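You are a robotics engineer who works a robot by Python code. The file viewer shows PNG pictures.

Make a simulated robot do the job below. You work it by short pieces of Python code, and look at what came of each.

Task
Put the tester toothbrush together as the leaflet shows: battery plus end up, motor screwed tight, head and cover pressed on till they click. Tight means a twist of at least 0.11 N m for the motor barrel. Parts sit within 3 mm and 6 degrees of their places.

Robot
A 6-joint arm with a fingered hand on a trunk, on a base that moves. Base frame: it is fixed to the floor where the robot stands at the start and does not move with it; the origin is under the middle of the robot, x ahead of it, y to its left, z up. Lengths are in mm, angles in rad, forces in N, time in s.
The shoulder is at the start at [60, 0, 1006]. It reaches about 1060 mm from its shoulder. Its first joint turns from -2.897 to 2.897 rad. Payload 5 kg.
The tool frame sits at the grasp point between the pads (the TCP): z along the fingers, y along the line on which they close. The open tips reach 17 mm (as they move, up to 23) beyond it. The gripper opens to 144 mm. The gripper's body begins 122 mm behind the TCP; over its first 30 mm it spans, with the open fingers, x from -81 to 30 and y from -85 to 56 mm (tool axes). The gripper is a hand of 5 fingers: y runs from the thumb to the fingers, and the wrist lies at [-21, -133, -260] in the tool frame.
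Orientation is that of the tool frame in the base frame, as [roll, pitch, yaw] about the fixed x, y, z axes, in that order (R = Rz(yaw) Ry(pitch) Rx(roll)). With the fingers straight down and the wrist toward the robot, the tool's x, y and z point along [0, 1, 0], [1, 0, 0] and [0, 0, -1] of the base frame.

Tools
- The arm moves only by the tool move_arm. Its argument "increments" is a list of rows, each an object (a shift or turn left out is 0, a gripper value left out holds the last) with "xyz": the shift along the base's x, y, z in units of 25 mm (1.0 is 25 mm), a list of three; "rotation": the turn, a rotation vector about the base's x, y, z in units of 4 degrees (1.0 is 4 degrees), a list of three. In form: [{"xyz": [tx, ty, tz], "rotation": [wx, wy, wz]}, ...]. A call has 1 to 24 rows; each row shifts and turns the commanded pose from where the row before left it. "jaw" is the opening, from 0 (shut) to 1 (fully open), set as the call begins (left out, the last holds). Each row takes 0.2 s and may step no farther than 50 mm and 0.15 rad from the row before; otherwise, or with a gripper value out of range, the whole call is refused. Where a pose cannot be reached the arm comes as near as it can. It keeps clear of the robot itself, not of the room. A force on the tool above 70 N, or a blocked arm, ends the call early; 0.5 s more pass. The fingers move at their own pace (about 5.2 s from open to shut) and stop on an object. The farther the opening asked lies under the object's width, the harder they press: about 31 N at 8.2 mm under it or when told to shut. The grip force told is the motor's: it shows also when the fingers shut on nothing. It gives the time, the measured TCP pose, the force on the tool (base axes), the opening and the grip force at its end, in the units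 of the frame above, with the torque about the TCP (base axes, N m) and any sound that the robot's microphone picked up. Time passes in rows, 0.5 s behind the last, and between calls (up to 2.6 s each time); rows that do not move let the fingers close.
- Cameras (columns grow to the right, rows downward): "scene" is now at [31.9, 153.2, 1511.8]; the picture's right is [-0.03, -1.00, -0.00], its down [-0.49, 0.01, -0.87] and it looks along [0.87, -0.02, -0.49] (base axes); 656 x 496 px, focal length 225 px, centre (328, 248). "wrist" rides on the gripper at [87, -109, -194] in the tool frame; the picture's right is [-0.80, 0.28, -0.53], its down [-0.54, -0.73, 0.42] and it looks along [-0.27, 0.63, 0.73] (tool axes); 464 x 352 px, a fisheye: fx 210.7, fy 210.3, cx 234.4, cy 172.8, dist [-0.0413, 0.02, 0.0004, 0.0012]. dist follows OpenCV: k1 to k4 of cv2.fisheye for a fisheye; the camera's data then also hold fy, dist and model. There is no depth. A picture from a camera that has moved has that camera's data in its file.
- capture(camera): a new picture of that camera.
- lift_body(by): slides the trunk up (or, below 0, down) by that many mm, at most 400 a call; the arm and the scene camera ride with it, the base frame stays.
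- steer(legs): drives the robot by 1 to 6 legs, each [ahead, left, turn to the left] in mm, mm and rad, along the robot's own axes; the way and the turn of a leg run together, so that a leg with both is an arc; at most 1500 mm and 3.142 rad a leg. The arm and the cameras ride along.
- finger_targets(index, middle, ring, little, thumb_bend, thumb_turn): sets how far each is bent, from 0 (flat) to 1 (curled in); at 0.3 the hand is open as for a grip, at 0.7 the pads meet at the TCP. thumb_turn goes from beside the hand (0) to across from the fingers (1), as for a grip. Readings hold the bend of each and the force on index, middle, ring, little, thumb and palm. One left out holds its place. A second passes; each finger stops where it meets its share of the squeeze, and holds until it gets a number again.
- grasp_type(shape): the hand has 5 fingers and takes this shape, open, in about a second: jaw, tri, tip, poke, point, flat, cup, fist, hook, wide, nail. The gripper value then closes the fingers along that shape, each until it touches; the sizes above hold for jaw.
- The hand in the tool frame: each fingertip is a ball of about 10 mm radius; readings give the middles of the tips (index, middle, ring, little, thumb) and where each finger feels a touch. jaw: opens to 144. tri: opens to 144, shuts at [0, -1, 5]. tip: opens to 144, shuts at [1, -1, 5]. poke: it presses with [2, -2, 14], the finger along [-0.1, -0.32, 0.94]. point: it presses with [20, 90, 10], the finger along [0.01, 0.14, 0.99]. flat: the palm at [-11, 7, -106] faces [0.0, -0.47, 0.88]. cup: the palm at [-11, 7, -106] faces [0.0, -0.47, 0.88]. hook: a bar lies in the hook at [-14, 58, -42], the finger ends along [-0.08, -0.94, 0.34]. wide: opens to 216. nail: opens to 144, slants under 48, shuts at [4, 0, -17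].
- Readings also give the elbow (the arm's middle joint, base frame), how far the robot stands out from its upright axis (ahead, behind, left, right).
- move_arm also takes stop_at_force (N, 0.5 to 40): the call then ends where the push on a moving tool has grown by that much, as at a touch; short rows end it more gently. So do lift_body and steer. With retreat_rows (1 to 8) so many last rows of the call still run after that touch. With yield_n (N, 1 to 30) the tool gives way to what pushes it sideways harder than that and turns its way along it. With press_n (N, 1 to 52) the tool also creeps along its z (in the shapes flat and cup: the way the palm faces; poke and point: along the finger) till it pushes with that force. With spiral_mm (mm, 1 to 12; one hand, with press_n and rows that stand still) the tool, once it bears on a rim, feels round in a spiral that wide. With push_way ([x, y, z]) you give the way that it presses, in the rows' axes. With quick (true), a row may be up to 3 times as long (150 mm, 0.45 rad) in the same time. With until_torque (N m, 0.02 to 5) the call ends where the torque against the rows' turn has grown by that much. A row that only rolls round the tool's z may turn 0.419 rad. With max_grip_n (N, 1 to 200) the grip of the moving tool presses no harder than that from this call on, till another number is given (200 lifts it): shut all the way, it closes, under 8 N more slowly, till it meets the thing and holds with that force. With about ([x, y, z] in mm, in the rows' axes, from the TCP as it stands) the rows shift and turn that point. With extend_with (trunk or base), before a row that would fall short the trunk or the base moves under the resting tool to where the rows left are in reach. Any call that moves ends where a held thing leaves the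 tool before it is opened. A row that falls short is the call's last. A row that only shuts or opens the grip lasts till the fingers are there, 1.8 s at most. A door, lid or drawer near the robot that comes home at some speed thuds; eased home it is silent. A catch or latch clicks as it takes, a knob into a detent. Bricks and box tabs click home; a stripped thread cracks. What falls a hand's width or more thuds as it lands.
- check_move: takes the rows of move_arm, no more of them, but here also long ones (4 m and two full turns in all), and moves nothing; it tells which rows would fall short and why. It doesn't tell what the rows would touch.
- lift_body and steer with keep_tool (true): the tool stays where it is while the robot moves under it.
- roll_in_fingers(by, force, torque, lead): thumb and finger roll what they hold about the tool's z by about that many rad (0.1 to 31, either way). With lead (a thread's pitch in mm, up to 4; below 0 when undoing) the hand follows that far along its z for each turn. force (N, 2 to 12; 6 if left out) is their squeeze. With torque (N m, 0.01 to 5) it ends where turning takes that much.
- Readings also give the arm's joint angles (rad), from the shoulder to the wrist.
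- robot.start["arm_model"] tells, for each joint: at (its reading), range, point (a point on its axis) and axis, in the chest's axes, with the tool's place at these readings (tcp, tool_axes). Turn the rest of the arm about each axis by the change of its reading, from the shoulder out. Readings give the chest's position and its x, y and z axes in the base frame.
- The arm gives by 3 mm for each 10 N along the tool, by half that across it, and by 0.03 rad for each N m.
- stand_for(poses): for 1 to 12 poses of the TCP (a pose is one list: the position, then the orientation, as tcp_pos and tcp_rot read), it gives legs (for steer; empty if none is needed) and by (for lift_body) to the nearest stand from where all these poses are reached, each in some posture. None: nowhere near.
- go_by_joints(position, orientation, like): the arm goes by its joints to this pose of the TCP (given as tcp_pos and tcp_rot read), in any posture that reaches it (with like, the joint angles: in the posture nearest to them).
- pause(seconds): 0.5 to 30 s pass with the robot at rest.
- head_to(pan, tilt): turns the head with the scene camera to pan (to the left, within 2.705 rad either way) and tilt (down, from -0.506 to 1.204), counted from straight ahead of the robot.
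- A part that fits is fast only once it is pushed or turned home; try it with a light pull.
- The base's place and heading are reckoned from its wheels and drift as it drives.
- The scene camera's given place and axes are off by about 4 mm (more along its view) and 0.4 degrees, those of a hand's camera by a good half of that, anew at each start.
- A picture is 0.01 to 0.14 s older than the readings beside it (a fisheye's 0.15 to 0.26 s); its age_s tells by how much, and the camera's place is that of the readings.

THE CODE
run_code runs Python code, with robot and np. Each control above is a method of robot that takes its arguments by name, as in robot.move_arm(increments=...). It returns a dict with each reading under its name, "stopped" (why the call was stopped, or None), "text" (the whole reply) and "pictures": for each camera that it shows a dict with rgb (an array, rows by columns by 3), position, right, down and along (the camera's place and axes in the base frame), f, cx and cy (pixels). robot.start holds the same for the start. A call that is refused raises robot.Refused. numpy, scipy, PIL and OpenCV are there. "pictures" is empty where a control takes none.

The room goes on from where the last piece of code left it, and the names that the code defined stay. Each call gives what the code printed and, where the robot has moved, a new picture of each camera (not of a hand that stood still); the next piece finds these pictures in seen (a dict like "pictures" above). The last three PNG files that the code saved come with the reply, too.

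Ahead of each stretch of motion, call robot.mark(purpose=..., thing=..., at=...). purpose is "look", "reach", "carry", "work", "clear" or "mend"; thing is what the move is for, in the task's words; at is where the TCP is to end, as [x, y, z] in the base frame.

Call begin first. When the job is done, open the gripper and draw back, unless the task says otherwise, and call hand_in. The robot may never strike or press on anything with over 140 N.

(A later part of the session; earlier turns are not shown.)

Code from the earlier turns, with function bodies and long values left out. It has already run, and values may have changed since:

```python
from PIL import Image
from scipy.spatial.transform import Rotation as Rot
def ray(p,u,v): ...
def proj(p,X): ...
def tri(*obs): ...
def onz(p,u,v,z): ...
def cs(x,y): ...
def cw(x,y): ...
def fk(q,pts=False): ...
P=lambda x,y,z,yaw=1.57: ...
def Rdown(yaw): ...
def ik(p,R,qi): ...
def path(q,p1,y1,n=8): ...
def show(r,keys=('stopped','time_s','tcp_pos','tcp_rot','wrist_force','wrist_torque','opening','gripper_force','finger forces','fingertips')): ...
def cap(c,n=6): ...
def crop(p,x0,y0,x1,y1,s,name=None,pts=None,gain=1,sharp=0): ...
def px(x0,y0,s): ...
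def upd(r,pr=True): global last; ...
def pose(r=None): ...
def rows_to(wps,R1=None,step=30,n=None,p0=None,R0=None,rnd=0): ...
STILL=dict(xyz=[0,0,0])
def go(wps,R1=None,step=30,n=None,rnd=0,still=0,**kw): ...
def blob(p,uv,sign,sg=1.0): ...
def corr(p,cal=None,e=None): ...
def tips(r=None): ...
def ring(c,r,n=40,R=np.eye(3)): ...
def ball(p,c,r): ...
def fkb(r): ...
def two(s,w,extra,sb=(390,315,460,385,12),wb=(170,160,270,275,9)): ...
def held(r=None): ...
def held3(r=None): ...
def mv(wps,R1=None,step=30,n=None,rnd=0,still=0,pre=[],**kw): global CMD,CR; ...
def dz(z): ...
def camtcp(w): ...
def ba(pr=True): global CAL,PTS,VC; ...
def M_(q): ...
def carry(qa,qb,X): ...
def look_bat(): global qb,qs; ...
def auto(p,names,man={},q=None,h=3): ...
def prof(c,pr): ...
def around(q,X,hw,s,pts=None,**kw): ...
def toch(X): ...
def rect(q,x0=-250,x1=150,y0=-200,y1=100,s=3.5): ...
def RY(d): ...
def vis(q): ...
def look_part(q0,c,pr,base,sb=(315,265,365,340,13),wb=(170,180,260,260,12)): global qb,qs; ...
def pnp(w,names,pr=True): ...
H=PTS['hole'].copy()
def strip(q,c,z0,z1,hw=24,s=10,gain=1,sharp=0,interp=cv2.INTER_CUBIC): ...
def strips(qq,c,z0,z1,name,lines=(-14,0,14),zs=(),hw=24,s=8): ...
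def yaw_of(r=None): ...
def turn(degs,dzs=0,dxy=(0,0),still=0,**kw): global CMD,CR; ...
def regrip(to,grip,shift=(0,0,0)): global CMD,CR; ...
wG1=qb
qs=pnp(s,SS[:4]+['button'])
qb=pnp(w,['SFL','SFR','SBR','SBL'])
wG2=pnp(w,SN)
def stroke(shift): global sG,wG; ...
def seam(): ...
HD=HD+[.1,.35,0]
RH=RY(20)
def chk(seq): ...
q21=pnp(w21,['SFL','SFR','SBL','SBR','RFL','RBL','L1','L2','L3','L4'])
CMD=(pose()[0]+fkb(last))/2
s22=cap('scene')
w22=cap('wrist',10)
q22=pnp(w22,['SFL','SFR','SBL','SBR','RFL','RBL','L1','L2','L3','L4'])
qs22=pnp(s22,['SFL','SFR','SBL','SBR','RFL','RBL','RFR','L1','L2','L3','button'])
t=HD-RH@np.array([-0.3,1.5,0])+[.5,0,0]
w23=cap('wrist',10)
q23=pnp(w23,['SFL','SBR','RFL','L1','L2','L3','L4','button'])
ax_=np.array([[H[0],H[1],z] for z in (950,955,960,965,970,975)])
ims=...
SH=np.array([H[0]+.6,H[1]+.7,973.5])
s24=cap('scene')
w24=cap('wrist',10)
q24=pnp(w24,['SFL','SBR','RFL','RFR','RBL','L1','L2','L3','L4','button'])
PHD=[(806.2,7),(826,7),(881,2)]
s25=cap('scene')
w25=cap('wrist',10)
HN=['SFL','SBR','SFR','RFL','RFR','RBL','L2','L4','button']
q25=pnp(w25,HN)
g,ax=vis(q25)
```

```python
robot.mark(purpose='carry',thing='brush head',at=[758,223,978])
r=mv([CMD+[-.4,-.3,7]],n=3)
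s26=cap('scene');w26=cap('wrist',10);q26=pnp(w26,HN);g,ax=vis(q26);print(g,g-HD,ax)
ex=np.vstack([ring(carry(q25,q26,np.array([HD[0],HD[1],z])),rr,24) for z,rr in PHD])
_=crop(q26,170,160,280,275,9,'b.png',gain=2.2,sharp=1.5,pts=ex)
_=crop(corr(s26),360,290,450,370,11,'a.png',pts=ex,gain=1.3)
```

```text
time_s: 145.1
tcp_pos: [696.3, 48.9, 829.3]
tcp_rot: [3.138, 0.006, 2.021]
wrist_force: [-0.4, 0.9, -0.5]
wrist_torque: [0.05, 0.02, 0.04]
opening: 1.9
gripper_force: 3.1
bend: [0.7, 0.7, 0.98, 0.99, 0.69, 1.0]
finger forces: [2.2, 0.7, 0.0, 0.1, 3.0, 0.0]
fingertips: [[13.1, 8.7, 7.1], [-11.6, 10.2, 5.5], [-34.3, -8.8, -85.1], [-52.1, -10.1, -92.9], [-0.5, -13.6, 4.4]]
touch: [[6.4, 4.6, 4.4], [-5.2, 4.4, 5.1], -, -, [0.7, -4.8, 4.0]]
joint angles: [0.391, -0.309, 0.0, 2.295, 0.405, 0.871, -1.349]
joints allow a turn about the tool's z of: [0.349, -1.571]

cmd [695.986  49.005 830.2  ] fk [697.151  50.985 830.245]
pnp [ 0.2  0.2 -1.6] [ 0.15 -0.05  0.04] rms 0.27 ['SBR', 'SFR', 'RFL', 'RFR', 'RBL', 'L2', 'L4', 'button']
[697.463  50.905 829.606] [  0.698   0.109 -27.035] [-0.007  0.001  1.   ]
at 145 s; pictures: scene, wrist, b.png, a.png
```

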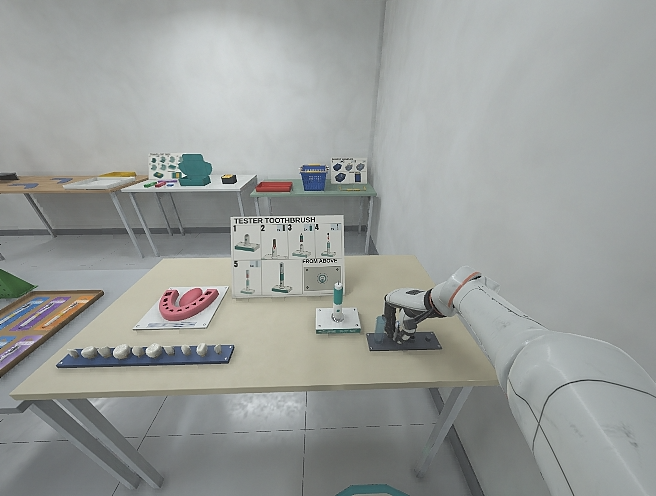

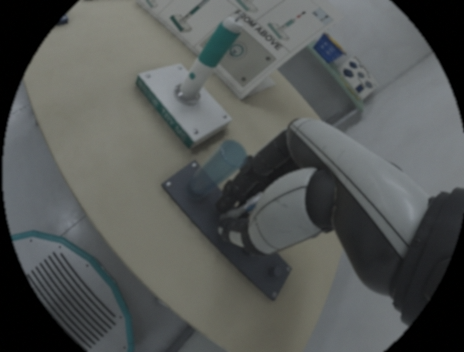

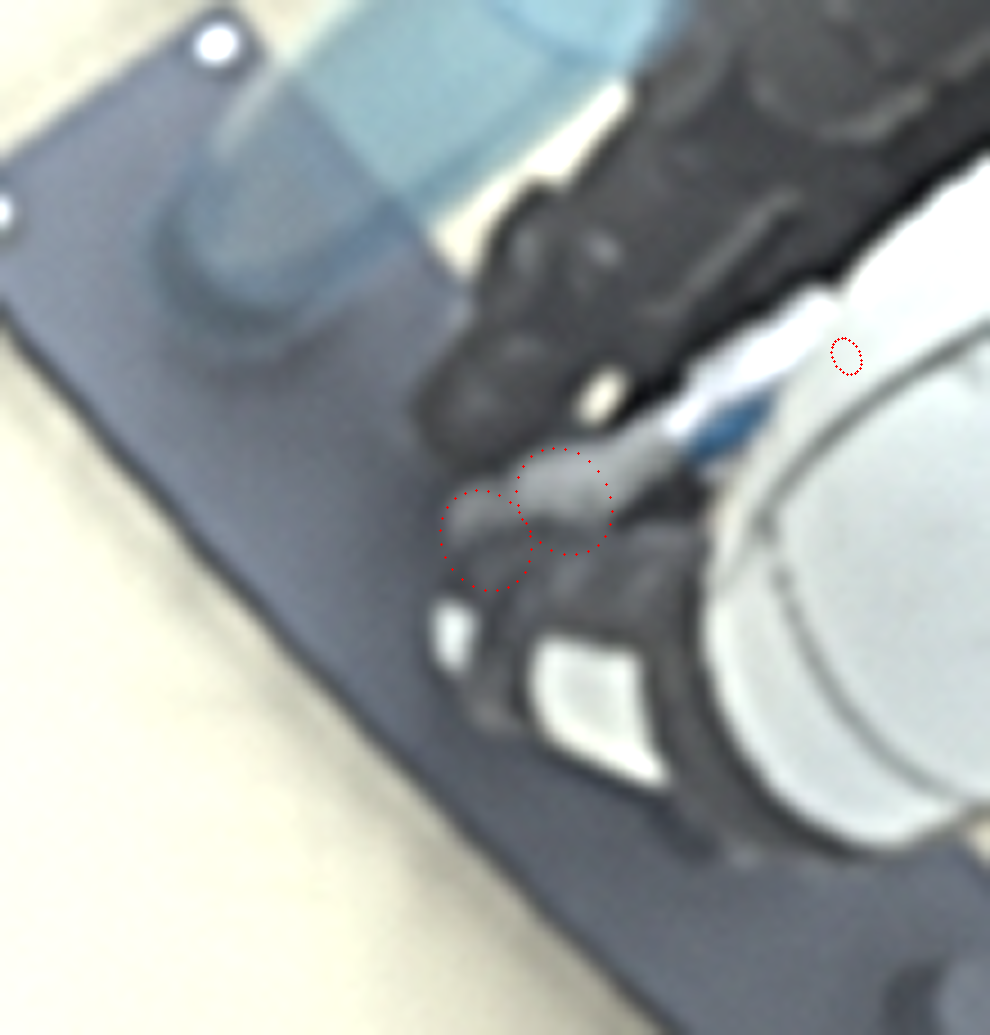

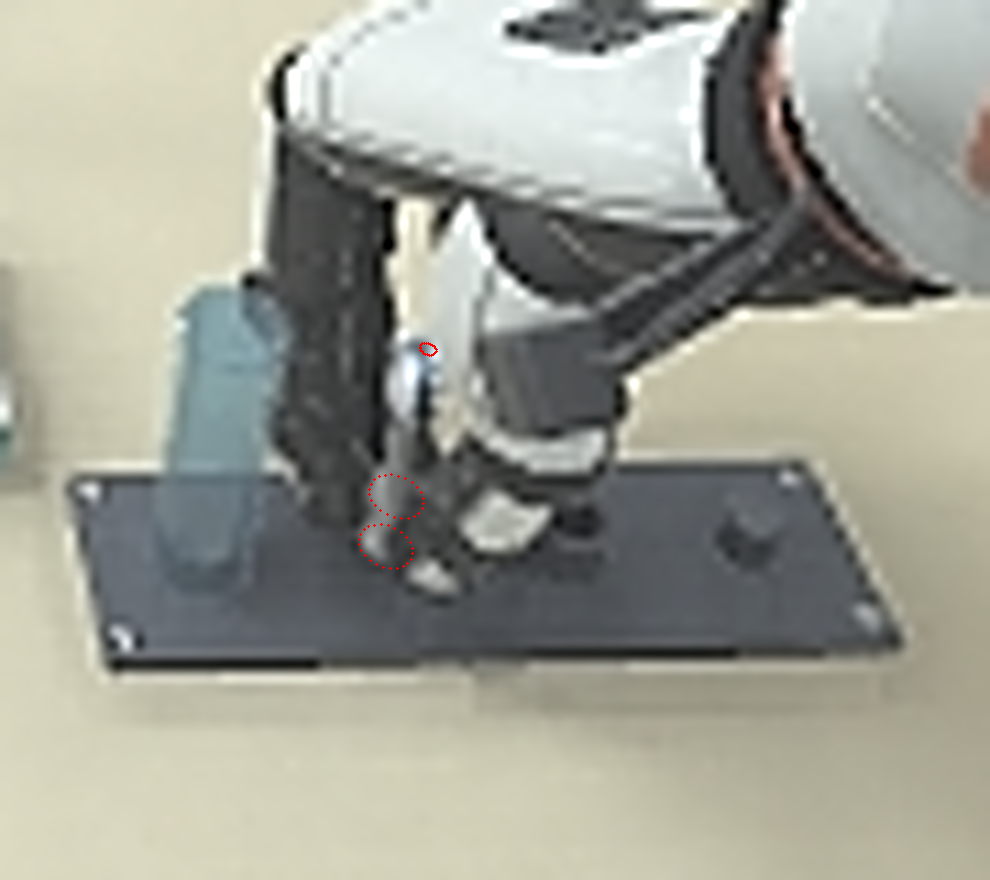

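```python
t=np.array([SH[0]-0.9,SH[1]-1.5,998.5])
r=mv([CMD+[0,0,14]],n=3)
assert r['finger forces'][0]>1 and r['finger forces'][4]>1 and not r['stopped']
r=mv([[CMD[0],CMD[1],965],[718,112,1014],[t[0],t[1],1014],t],n=20,rnd=35,still=3)
s27=cap('scene');w27=cap('wrist',10)
_=crop(corr(w27),60,0,400,352,3,'c.png',gain=1.5,sharp=1.5,pts=np.array(list(PTS.values())))
SN=['SFL','SFR','SBL','RFL','RBL','button','L1','L3'];SS=['SFL','SFR','SBL','SBR','RFL','RBL','RFR','L1','L3','button']
def look_head():
    global qb,qs
    s=cap('scene');w=cap('wrist',10);qb=pnp(w,SN);qs=pnp(s,SS)
    C=[carry(q25,qb,np.array([HD[0],HD[1],z])) for z,_ in PHD];print('head - shaft top',[(x-SH).round(1) for x in C])
    ex=np.vstack([ring(x,r,24) for x,(_,r) in zip(C,PHD)]+[prof(SH,[(973.5,1.5),(949.5,13.5)])])
    crop(qs,313,250,363,310,16,'a.png',pts=ex,gain=1.2);crop(qb,180,175,270,255,12,'b.png',pts=ex,gain=1.7,sharp=1.5);return C[0]-SH
e=look_head()
```

```text
time_s: 146.1
tcp_pos: [696.5, 49.3, 842.7]
tcp_rot: [3.138, 0.006, 2.023]
wrist_force: [0.2, -1.3, 1.2]
wrist_torque: [0.02, 0.01, -0.01]
opening: 1.9
gripper_force: 2.5
bend: [0.7, 0.7, 0.98, 0.99, 0.69, 1.0]
finger forces: [2.3, 0.9, 0.1, 0.0, 2.9, 0.0]
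fingertips: [[13.1, 8.7, 7.1], [-11.6, 10.2, 5.5], [-34.3, -8.8, -85.1], [-52.1, -10.1, -92.9], [-0.5, -13.6, 4.4]]
touch: [[5.8, 4.1, 4.6], [-5.5, 4.5, 5.2], -, -, [1.2, -5.2, 3.8]]
joint angles: [0.393, -0.321, 0.0, 2.272, 0.374, 0.906, -1.332]
joints allow a turn about the tool's z of: [0.349, -1.571]

cmd [695.986  49.005 844.2  ] fk [697.069  50.329 843.12 ]
time_s: 150.8
tcp_pos: [757.6, 222.6, 996.9]
tcp_rot: [3.141, 0.0, 2.03]
wrist_force: [-0.8, -0.8, -0.4]
mean force: [0.09, 0.23, -0.01]
wrist_torque: [0.01, -0.01, 0.0]
opening: 2.3
gripper_force: 2.9
bend: [0.7, 0.7, 0.99, 1.0, 0.69, 1.0]
finger forces: [2.2, 0.6, 0.1, 0.0, 2.9, 0.1]
fingertips: [[13.1, 8.7, 7.1], [-13.7, 9.0, 4.6], [-35.5, -9.6, -85.5], [-52.8, -9.9, -93.7], [-0.5, -13.6, 4.4]]
touch: [[5.4, 4.5, 5.9], [-4.8, 4.7, 5.0], -, -, [0.4, -4.7, 4.2]]
joint angles: [-0.106, -0.202, 0.0, 1.787, -0.11, 1.091, -0.602]
joints allow a turn about the tool's z of: [2.094, -1.745]

cmd [757.845 221.974 998.5  ] fk [757.8   223.208 998.509]
pnp [-0.9  0.8  1. ] [ 0.05 -0.06 -0.05] rms 0.17 ['SFL', 'SFR', 'SBL', 'RFL', 'RBL', 'button', 'L1', 'L3']
pnp [ 0.2 -0.1  0.4] [-0.01  0.04  0.1 ] rms 0.24 ['SFL', 'SFR', 'SBL', 'SBR', 'RFL', 'RBL', 'RFR', 'L1', 'L3', 'button']
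head - shaft top [array([-1.4, -0.3,  8.8]), array([-1.3, -0.3, 28.6]), array([-0.9, -0.5, 83.6])]
at 151 s; pictures: scene, wrist, c.png, a.png, b.png
```

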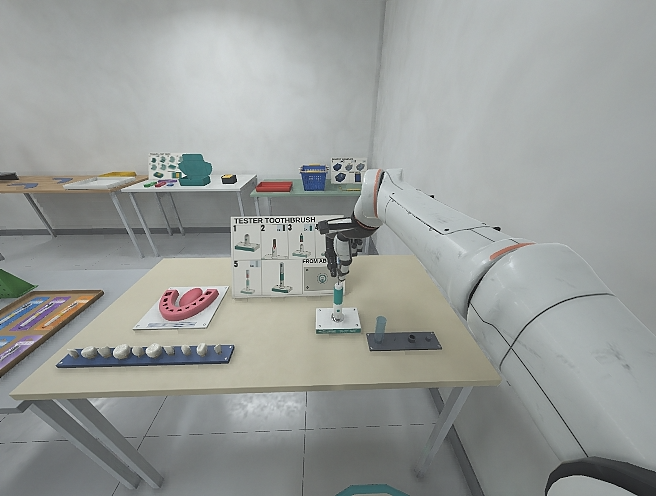

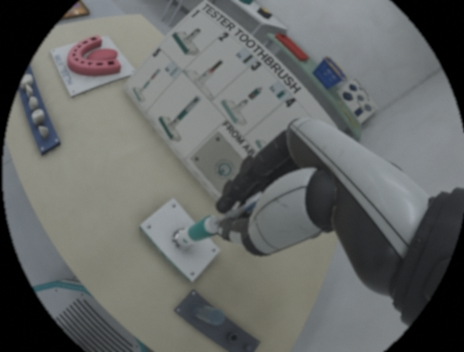

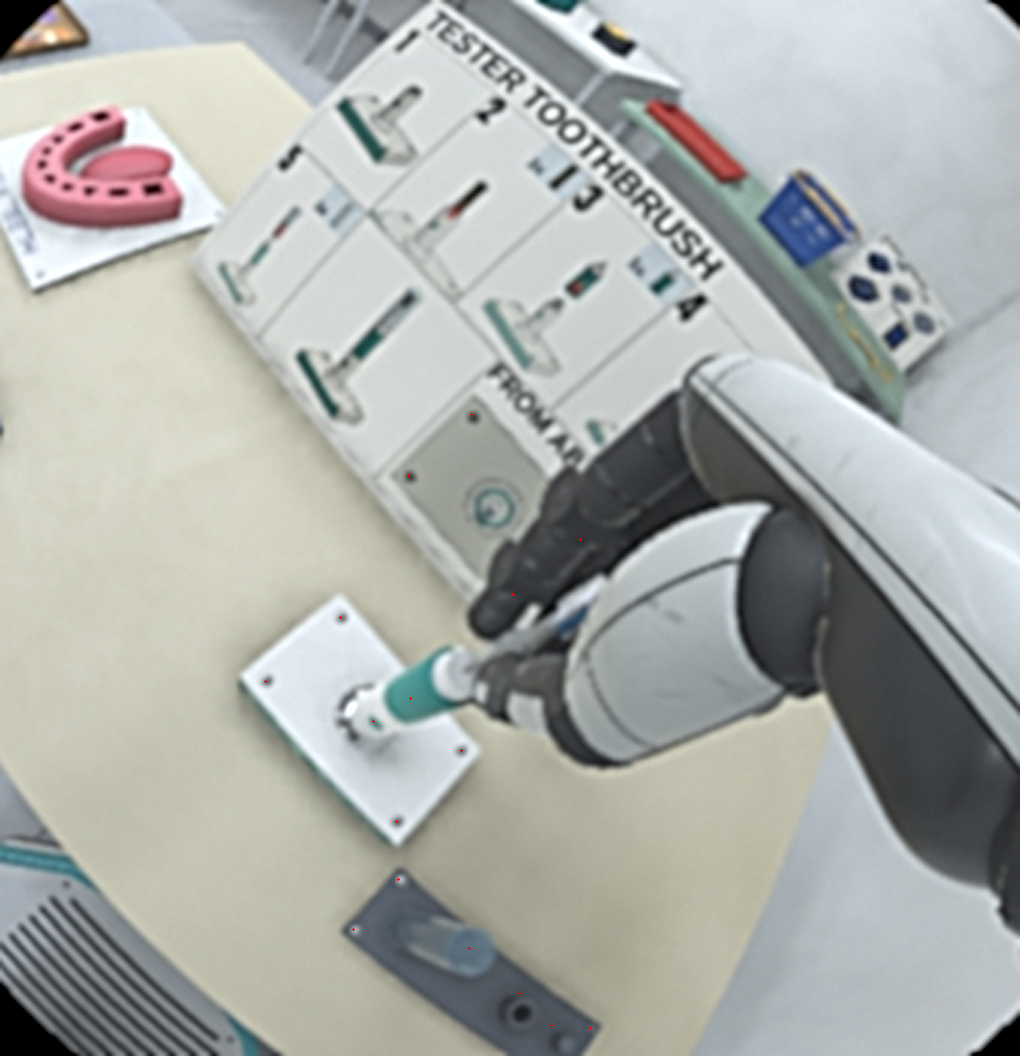

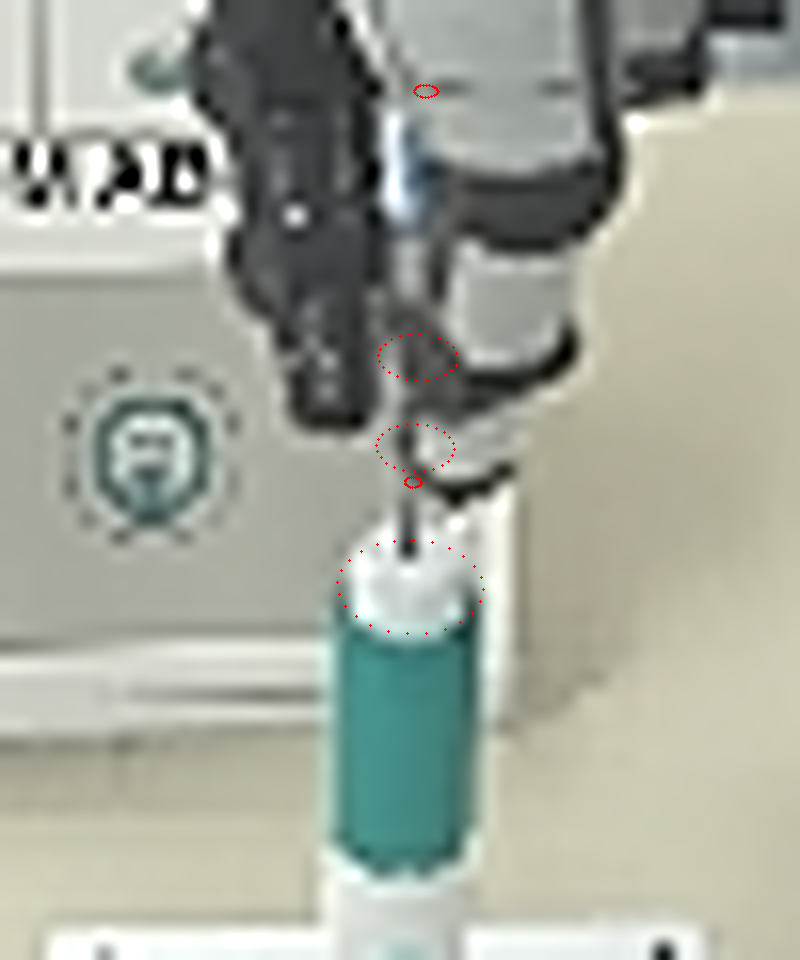

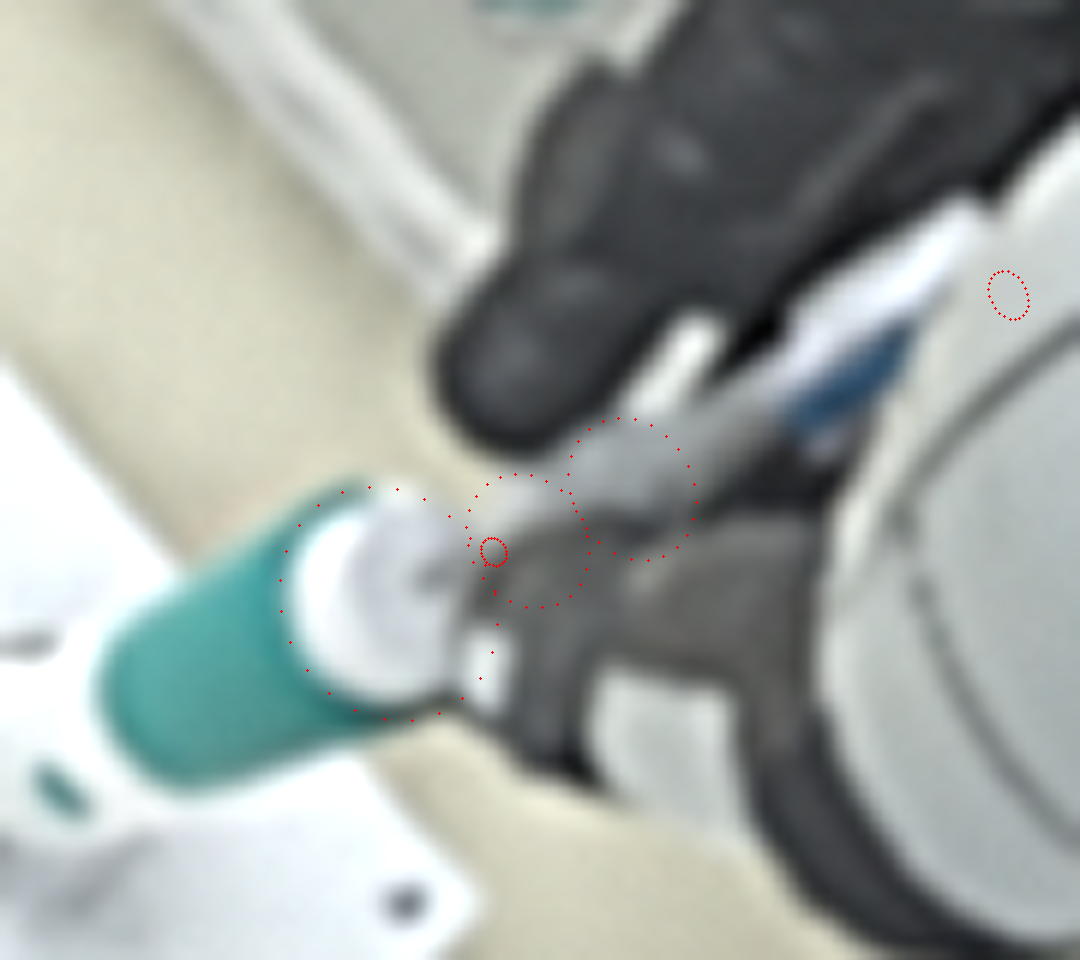

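```python
RH2=Rot.from_rotvec([np.radians(1.5),0,0]).as_matrix()@RH
r=mv([CMD+[1.2,-0.1,-7]],RH2,n=3,still=2)
e=look_head()
```

```text
time_s: 151.9
tcp_pos: [757.1, 220.9, 991.0]
tcp_rot: [3.135, -0.021, 2.024]
wrist_force: [0.2, 0.1, 0.4]
mean force: [0.04, 0.15, -0.33]
wrist_torque: [0.0, -0.02, 0.0]
opening: 2.2
gripper_force: 2.8
bend: [0.7, 0.7, 0.99, 1.0, 0.69, 1.0]
finger forces: [2.3, 0.7, 0.1, 0.1, 3.0, 0.0]
fingertips: [[13.1, 8.7, 7.1], [-13.7, 9.0, 4.6], [-35.5, -9.6, -85.5], [-52.8, -9.9, -93.7], [-0.5, -13.6, 4.4]]
touch: [[6.0, 4.0, 4.9], [-4.8, 4.4, 4.2], -, -, [1.4, -4.5, 3.9]]
joint angles: [-0.094, -0.201, 0.0, 1.805, -0.075, 1.07, -0.609]
joints allow a turn about the tool's z of: [2.269, -1.745]

cmd [759.045 221.874 991.5  ] fk [759.022 223.553 991.912]
pnp [ 0.4 -0.6  0.2] [ 0.06 -0.03 -0.1 ] rms 0.17 ['SFL', 'SFR', 'SBL', 'RFL', 'RBL', 'button', 'L1', 'L3']
pnp [ 0.2 -0.1  0.4] [-0.01  0.04  0.11] rms 0.24 ['SFL', 'SFR', 'SBL', 'SBR', 'RFL', 'RBL', 'RFR', 'L1', 'L3', 'button']
head - shaft top [array([-0.2, -0. ,  1.7]), array([-0.1, -0.4, 21.5]), array([ 0.4, -1.6, 76.5])]
at 152 s; pictures: scene, wrist, a.png, b.png
```

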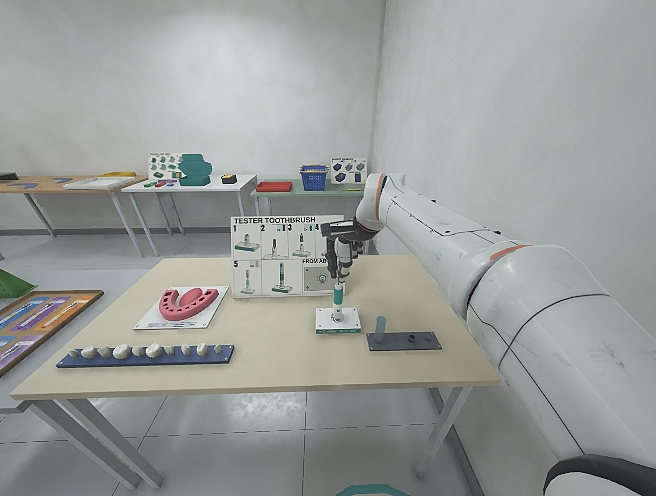

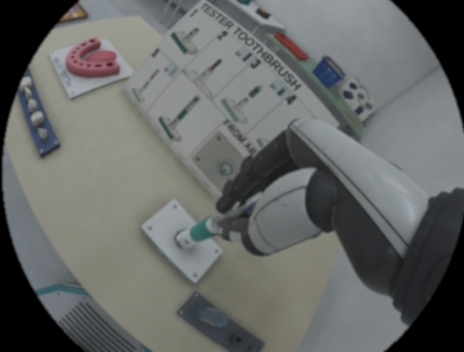

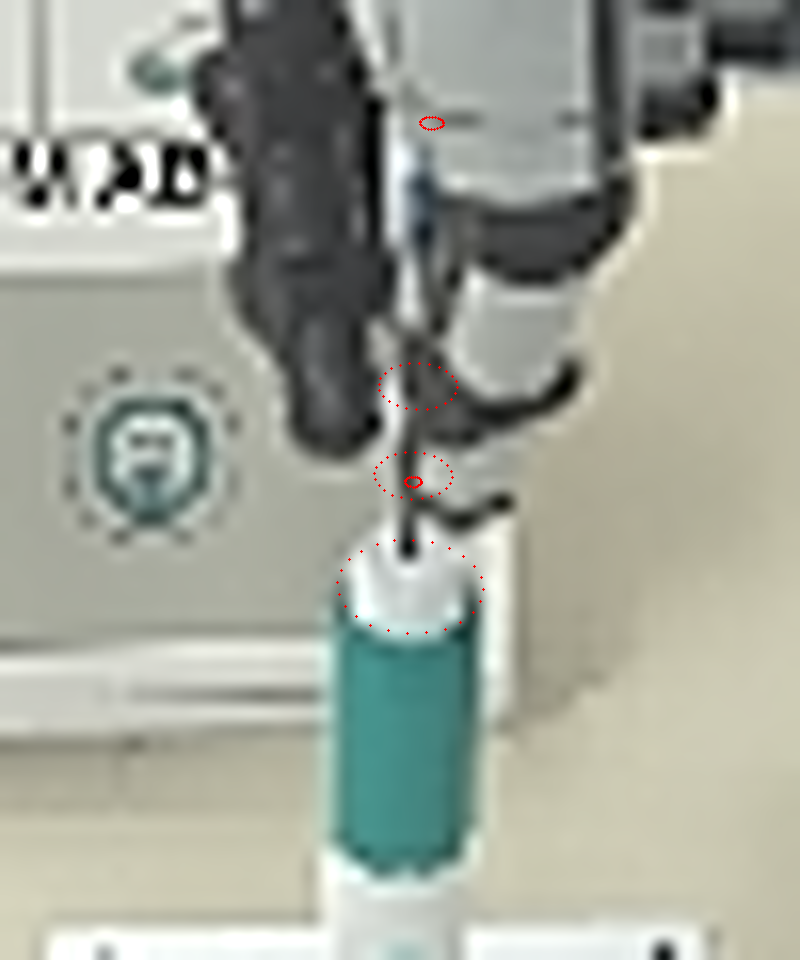

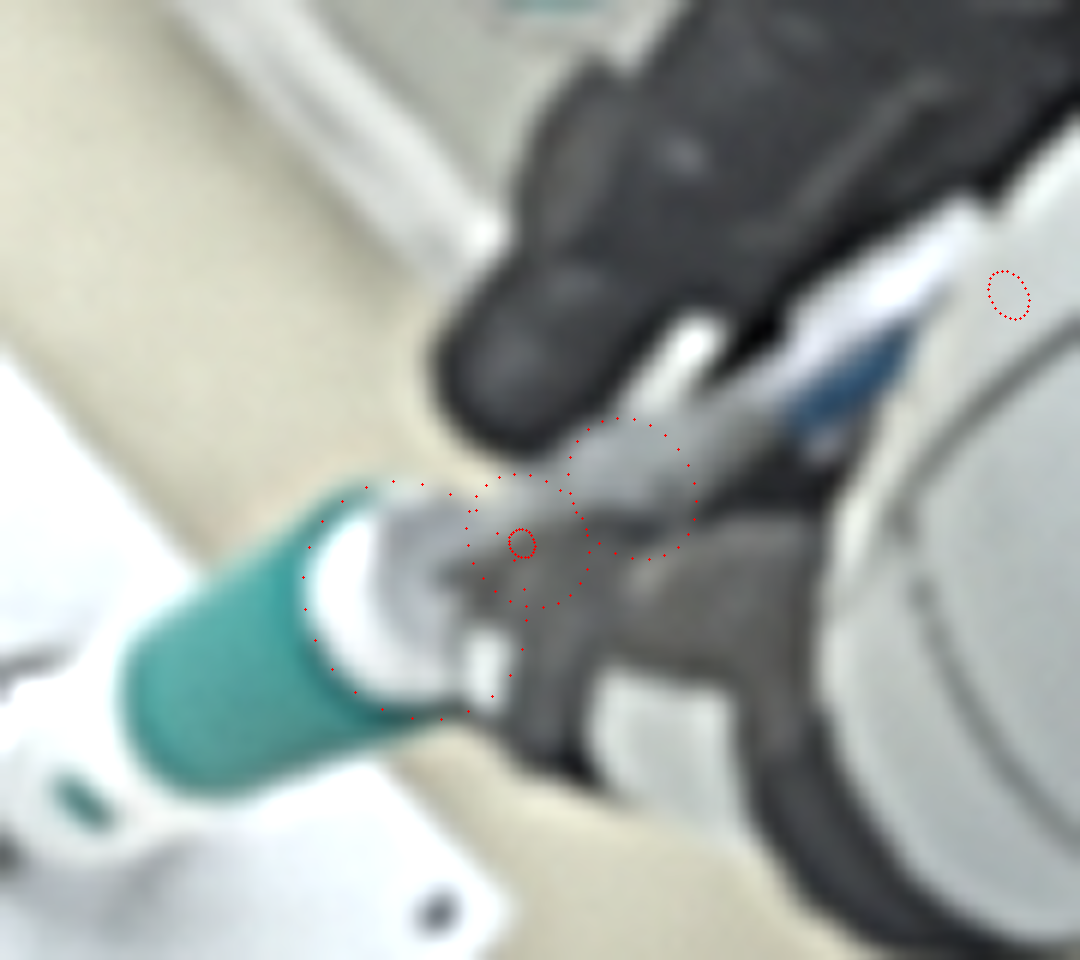

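```python
r=upd(robot.move_arm(increments=[dz(-.9)]*17,stop_at_force=1.8));print(fkb(r))
CMD[2]=fkb(r)[2]-.3
e=look_head()
```

```text
time_s: 154.3
tcp_pos: [757.3, 223.0, 985.2]
tcp_rot: [3.136, -0.019, 2.023]
wrist_force: [-0.3, 0.5, 0.4]
wrist_torque: [-0.01, 0.0, 0.03]
opening: 2.2
gripper_force: 3.2
bend: [0.7, 0.7, 0.99, 1.0, 0.69, 1.0]
finger forces: [2.4, 1.1, 0.0, 0.1, 3.3, 0.0]
fingertips: [[13.1, 8.7, 7.1], [-12.6, 9.7, 4.3], [-35.5, -9.6, -85.5], [-52.8, -9.9, -93.7], [-0.5, -13.6, 4.4]]
touch: [[5.8, 4.3, 5.3], [-5.0, 5.2, 4.6], -, -, [1.0, -4.6, 4.8]]
joint angles: [-0.096, -0.202, 0.0, 1.824, -0.068, 1.051, -0.606]
joints allow a turn about the tool's z of: [2.269, -1.745]
stopped in row 9: the force on the tool changed by as much as was asked; the commanded pose now lies on the row's line, as far along as the tool got

[758.348 223.954 984.181]
pnp [0.9 0.8 0.2] [ 0.07 -0.04 -0.06] rms 0.18 ['SFL', 'SFR', 'SBL', 'RFL', 'RBL', 'button', 'L1', 'L3']
pnp [ 0.2 -0.1  0.3] [-0.01  0.04  0.11] rms 0.24 ['SFL', 'SFR', 'SBL', 'SBR', 'RFL', 'RBL', 'RFR', 'L1', 'L3', 'button']
head - shaft top [array([-1. ,  0.7, -4.8]), array([-0.8,  0.3, 15. ]), array([-0.4, -0.9, 69.9])]
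at 154 s; pictures: scene, wrist, a.png, b.png
```

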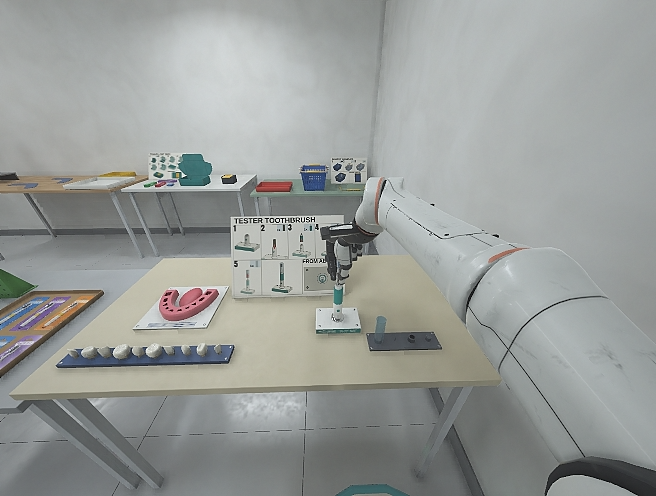

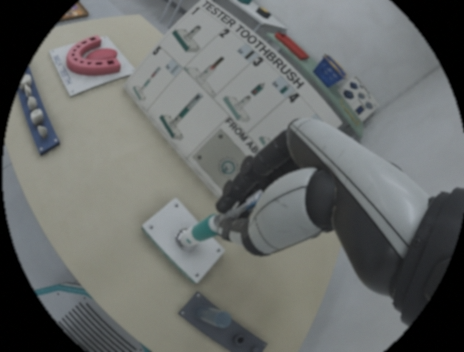

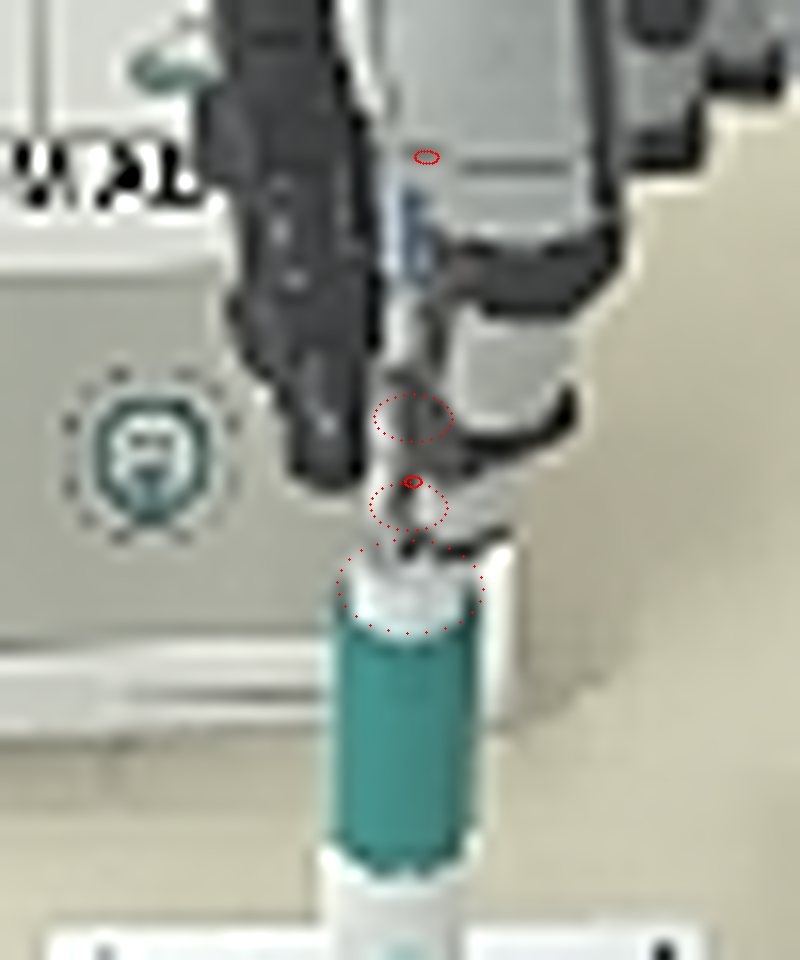

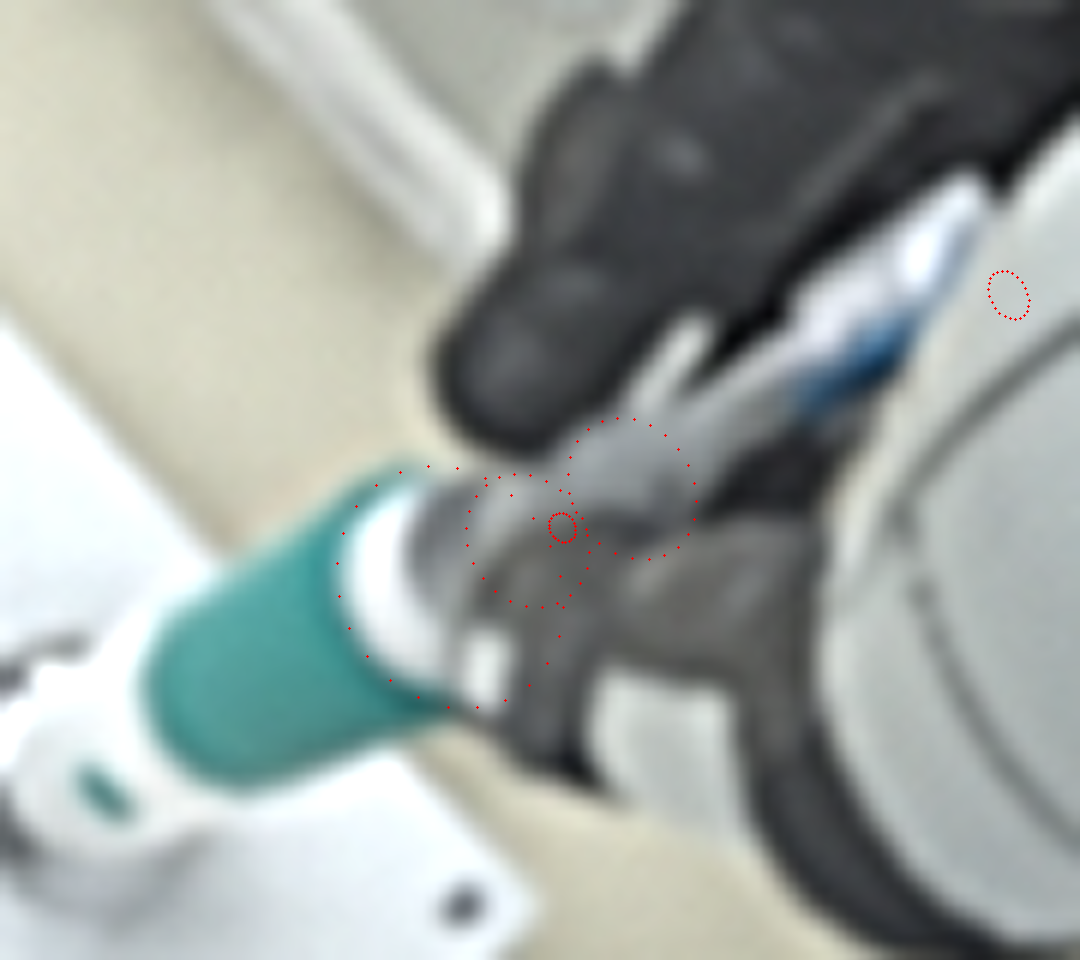

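```python
wA=qb
r=upd(robot.move_arm(increments=[dict(xyz=[.9/25,-.6/25,0]),dz(-.4)]+[dz(-.9)]*10,stop_at_force=2.5));print(fkb(r))
CMD+=[.9,-.6,0];CMD[2]=fkb(r)[2]-.3
e=look_head()
```

```text
time_s: 155.7
tcp_pos: [759.7, 220.8, 984.4]
tcp_rot: [3.135, -0.02, 2.026]
wrist_force: [-1.7, 1.4, 0.6]
wrist_torque: [0.03, -0.02, 0.02]
opening: 2.2
gripper_force: 3.1
bend: [0.7, 0.7, 0.99, 1.0, 0.69, 1.0]
finger forces: [3.4, 0.8, 0.0, 0.0, 3.2, 0.0]
fingertips: [[13.1, 8.7, 7.1], [-12.6, 9.7, 4.3], [-35.5, -9.6, -85.5], [-52.8, -9.9, -93.7], [-0.5, -13.6, 4.4]]
touch: [[5.9, 4.1, 5.6], [-5.0, 4.2, 3.1], -, -, [1.6, -5.0, 5.1]]
joint angles: [-0.089, -0.201, 0.0, 1.822, -0.063, 1.051, -0.614]
joints allow a turn about the tool's z of: [2.269, -1.745]
stopped in row 5: the force on the tool changed by as much as was asked; the commanded pose now lies on the row's line, as far along as the tool got

[759.734 221.69  984.982]
pnp [-0.9  0.1  0. ] [ 0.01 -0.07 -0.11] rms 0.15 ['SFL', 'SFR', 'SBL', 'RFL', 'RBL', 'button', 'L1', 'L3']
pnp [ 0.2 -0.1  0.3] [-0.02  0.04  0.09] rms 0.24 ['SFL', 'SFR', 'SBL', 'SBR', 'RFL', 'RBL', 'RFR', 'L1', 'L3', 'button']
head - shaft top [array([ 0.3, -1.1, -5.1]), array([ 0.5, -1.5, 14.7]), array([ 1. , -2.7, 69.7])]
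at 156 s; pictures: scene, wrist, a.png, b.png
```

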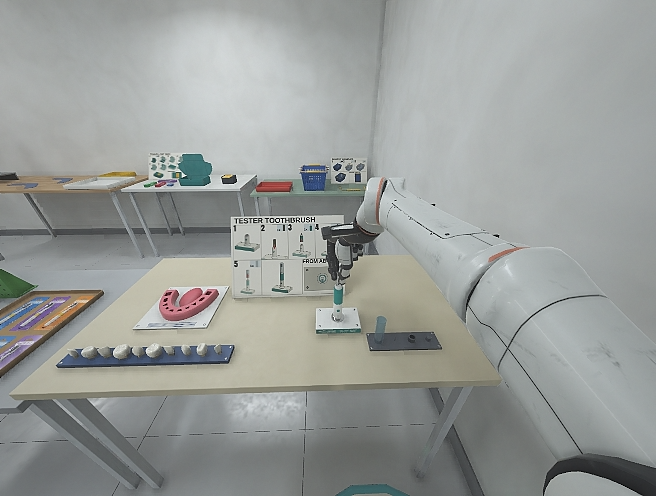

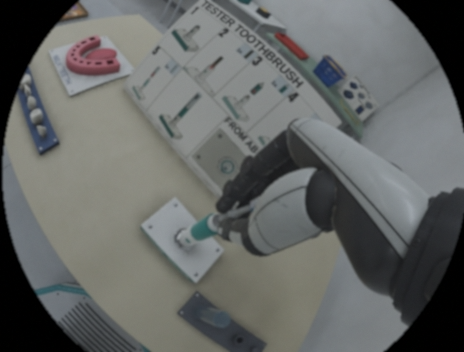

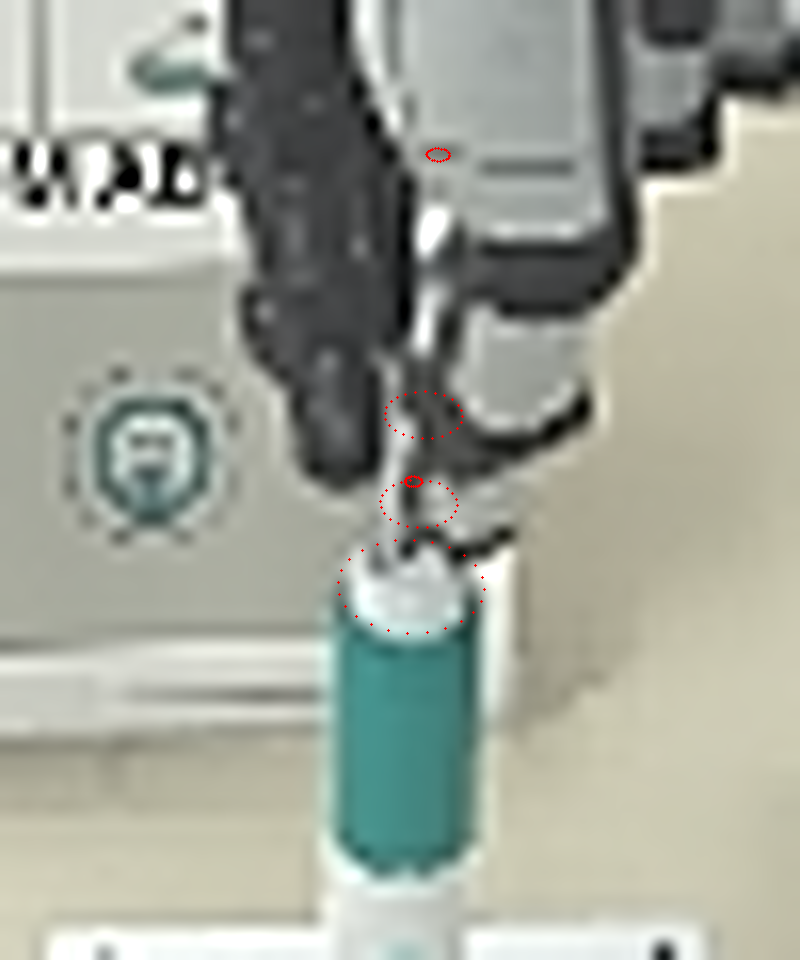

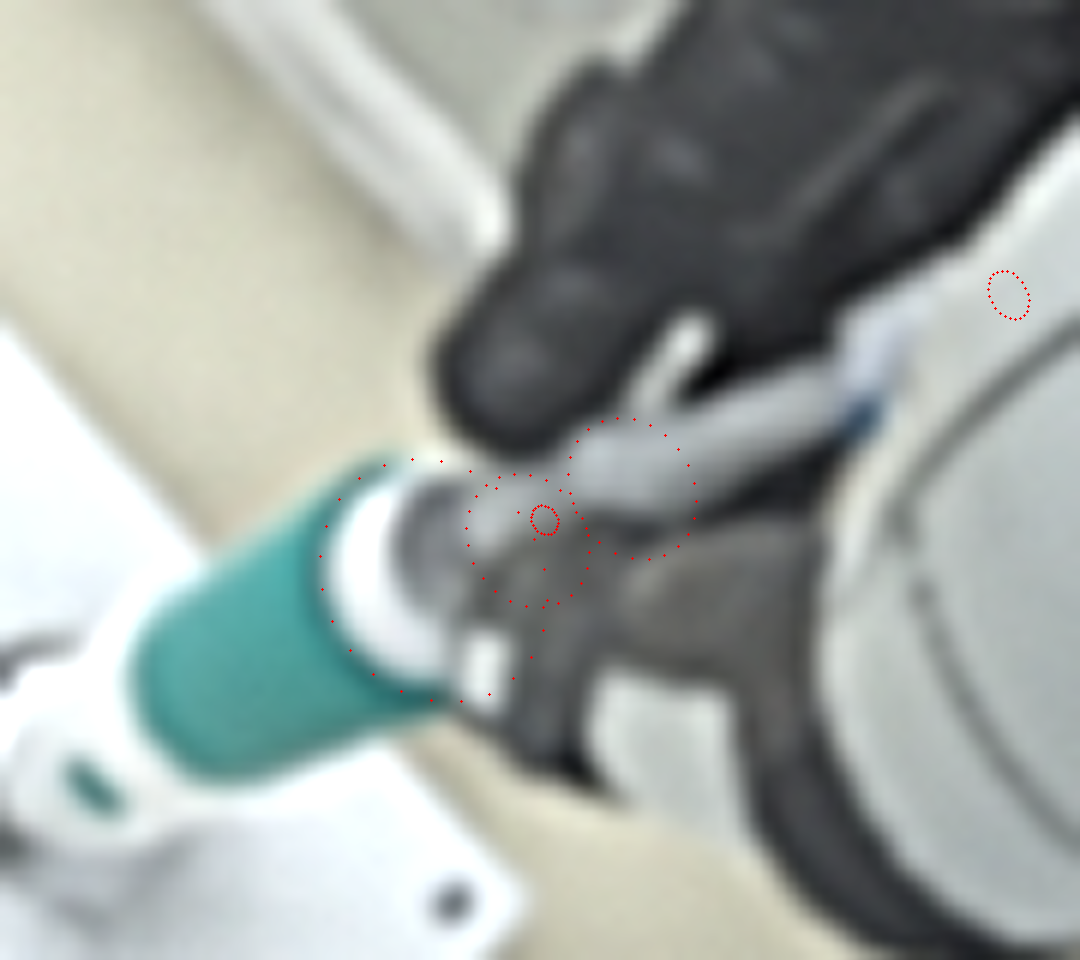

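```python
r=upd(robot.move_arm(increments=[dict(xyz=[-.5/25,.5/25,0]),dict(xyz=[-.3/25,.4/25,0])]+[STILL]*3));print(fkb(r))
CMD+=[-.8,.9,0]
e=look_head()
```

```text
time_s: 157.4
tcp_pos: [759.6, 221.9, 984.8]
tcp_rot: [3.136, -0.021, 2.024]
wrist_force: [-1.6, -1.3, 0.1]
mean force: [-0.89, -0.65, -0.23]
wrist_torque: [-0.01, 0.06, 0.02]
opening: 2.2
gripper_force: 2.9
bend: [0.7, 0.7, 0.99, 1.0, 0.68, 1.0]
finger forces: [2.3, 0.9, 0.0, 0.1, 3.9, 0.1]
fingertips: [[13.1, 8.7, 7.1], [-12.6, 9.7, 4.3], [-35.5, -9.6, -85.5], [-52.8, -9.9, -93.7], [-0.4, -14.8, 3.1]]
touch: [[5.7, 4.1, 4.0], [-5.5, 6.1, 3.5], -, -, [1.1, -5.4, 6.2]]
joint angles: [-0.094, -0.197, 0.0, 1.817, -0.068, 1.054, -0.609]
joints allow a turn about the tool's z of: [2.269, -1.745]

[760.169 223.557 985.192]
pnp [-0.7  0.4 -0.2] [ 0.03 -0.04 -0.15] rms 0.20 ['SFL', 'SFR', 'SBL', 'RFL', 'RBL', 'button', 'L1', 'L3']
pnp [ 0.5 -0.   0.1] [-0.02  0.01 -0.03] rms 0.22 ['SFL', 'SFR', 'SBL', 'SBR', 'RFL', 'RBL', 'RFR', 'L1', 'L3', 'button']
head - shaft top [array([-0.1,  0.5, -4.6]), array([ 0. ,  0.1, 15.2]), array([ 0.6, -1.1, 70.2])]
at 157 s; pictures: scene, wrist, a.png, b.png
```

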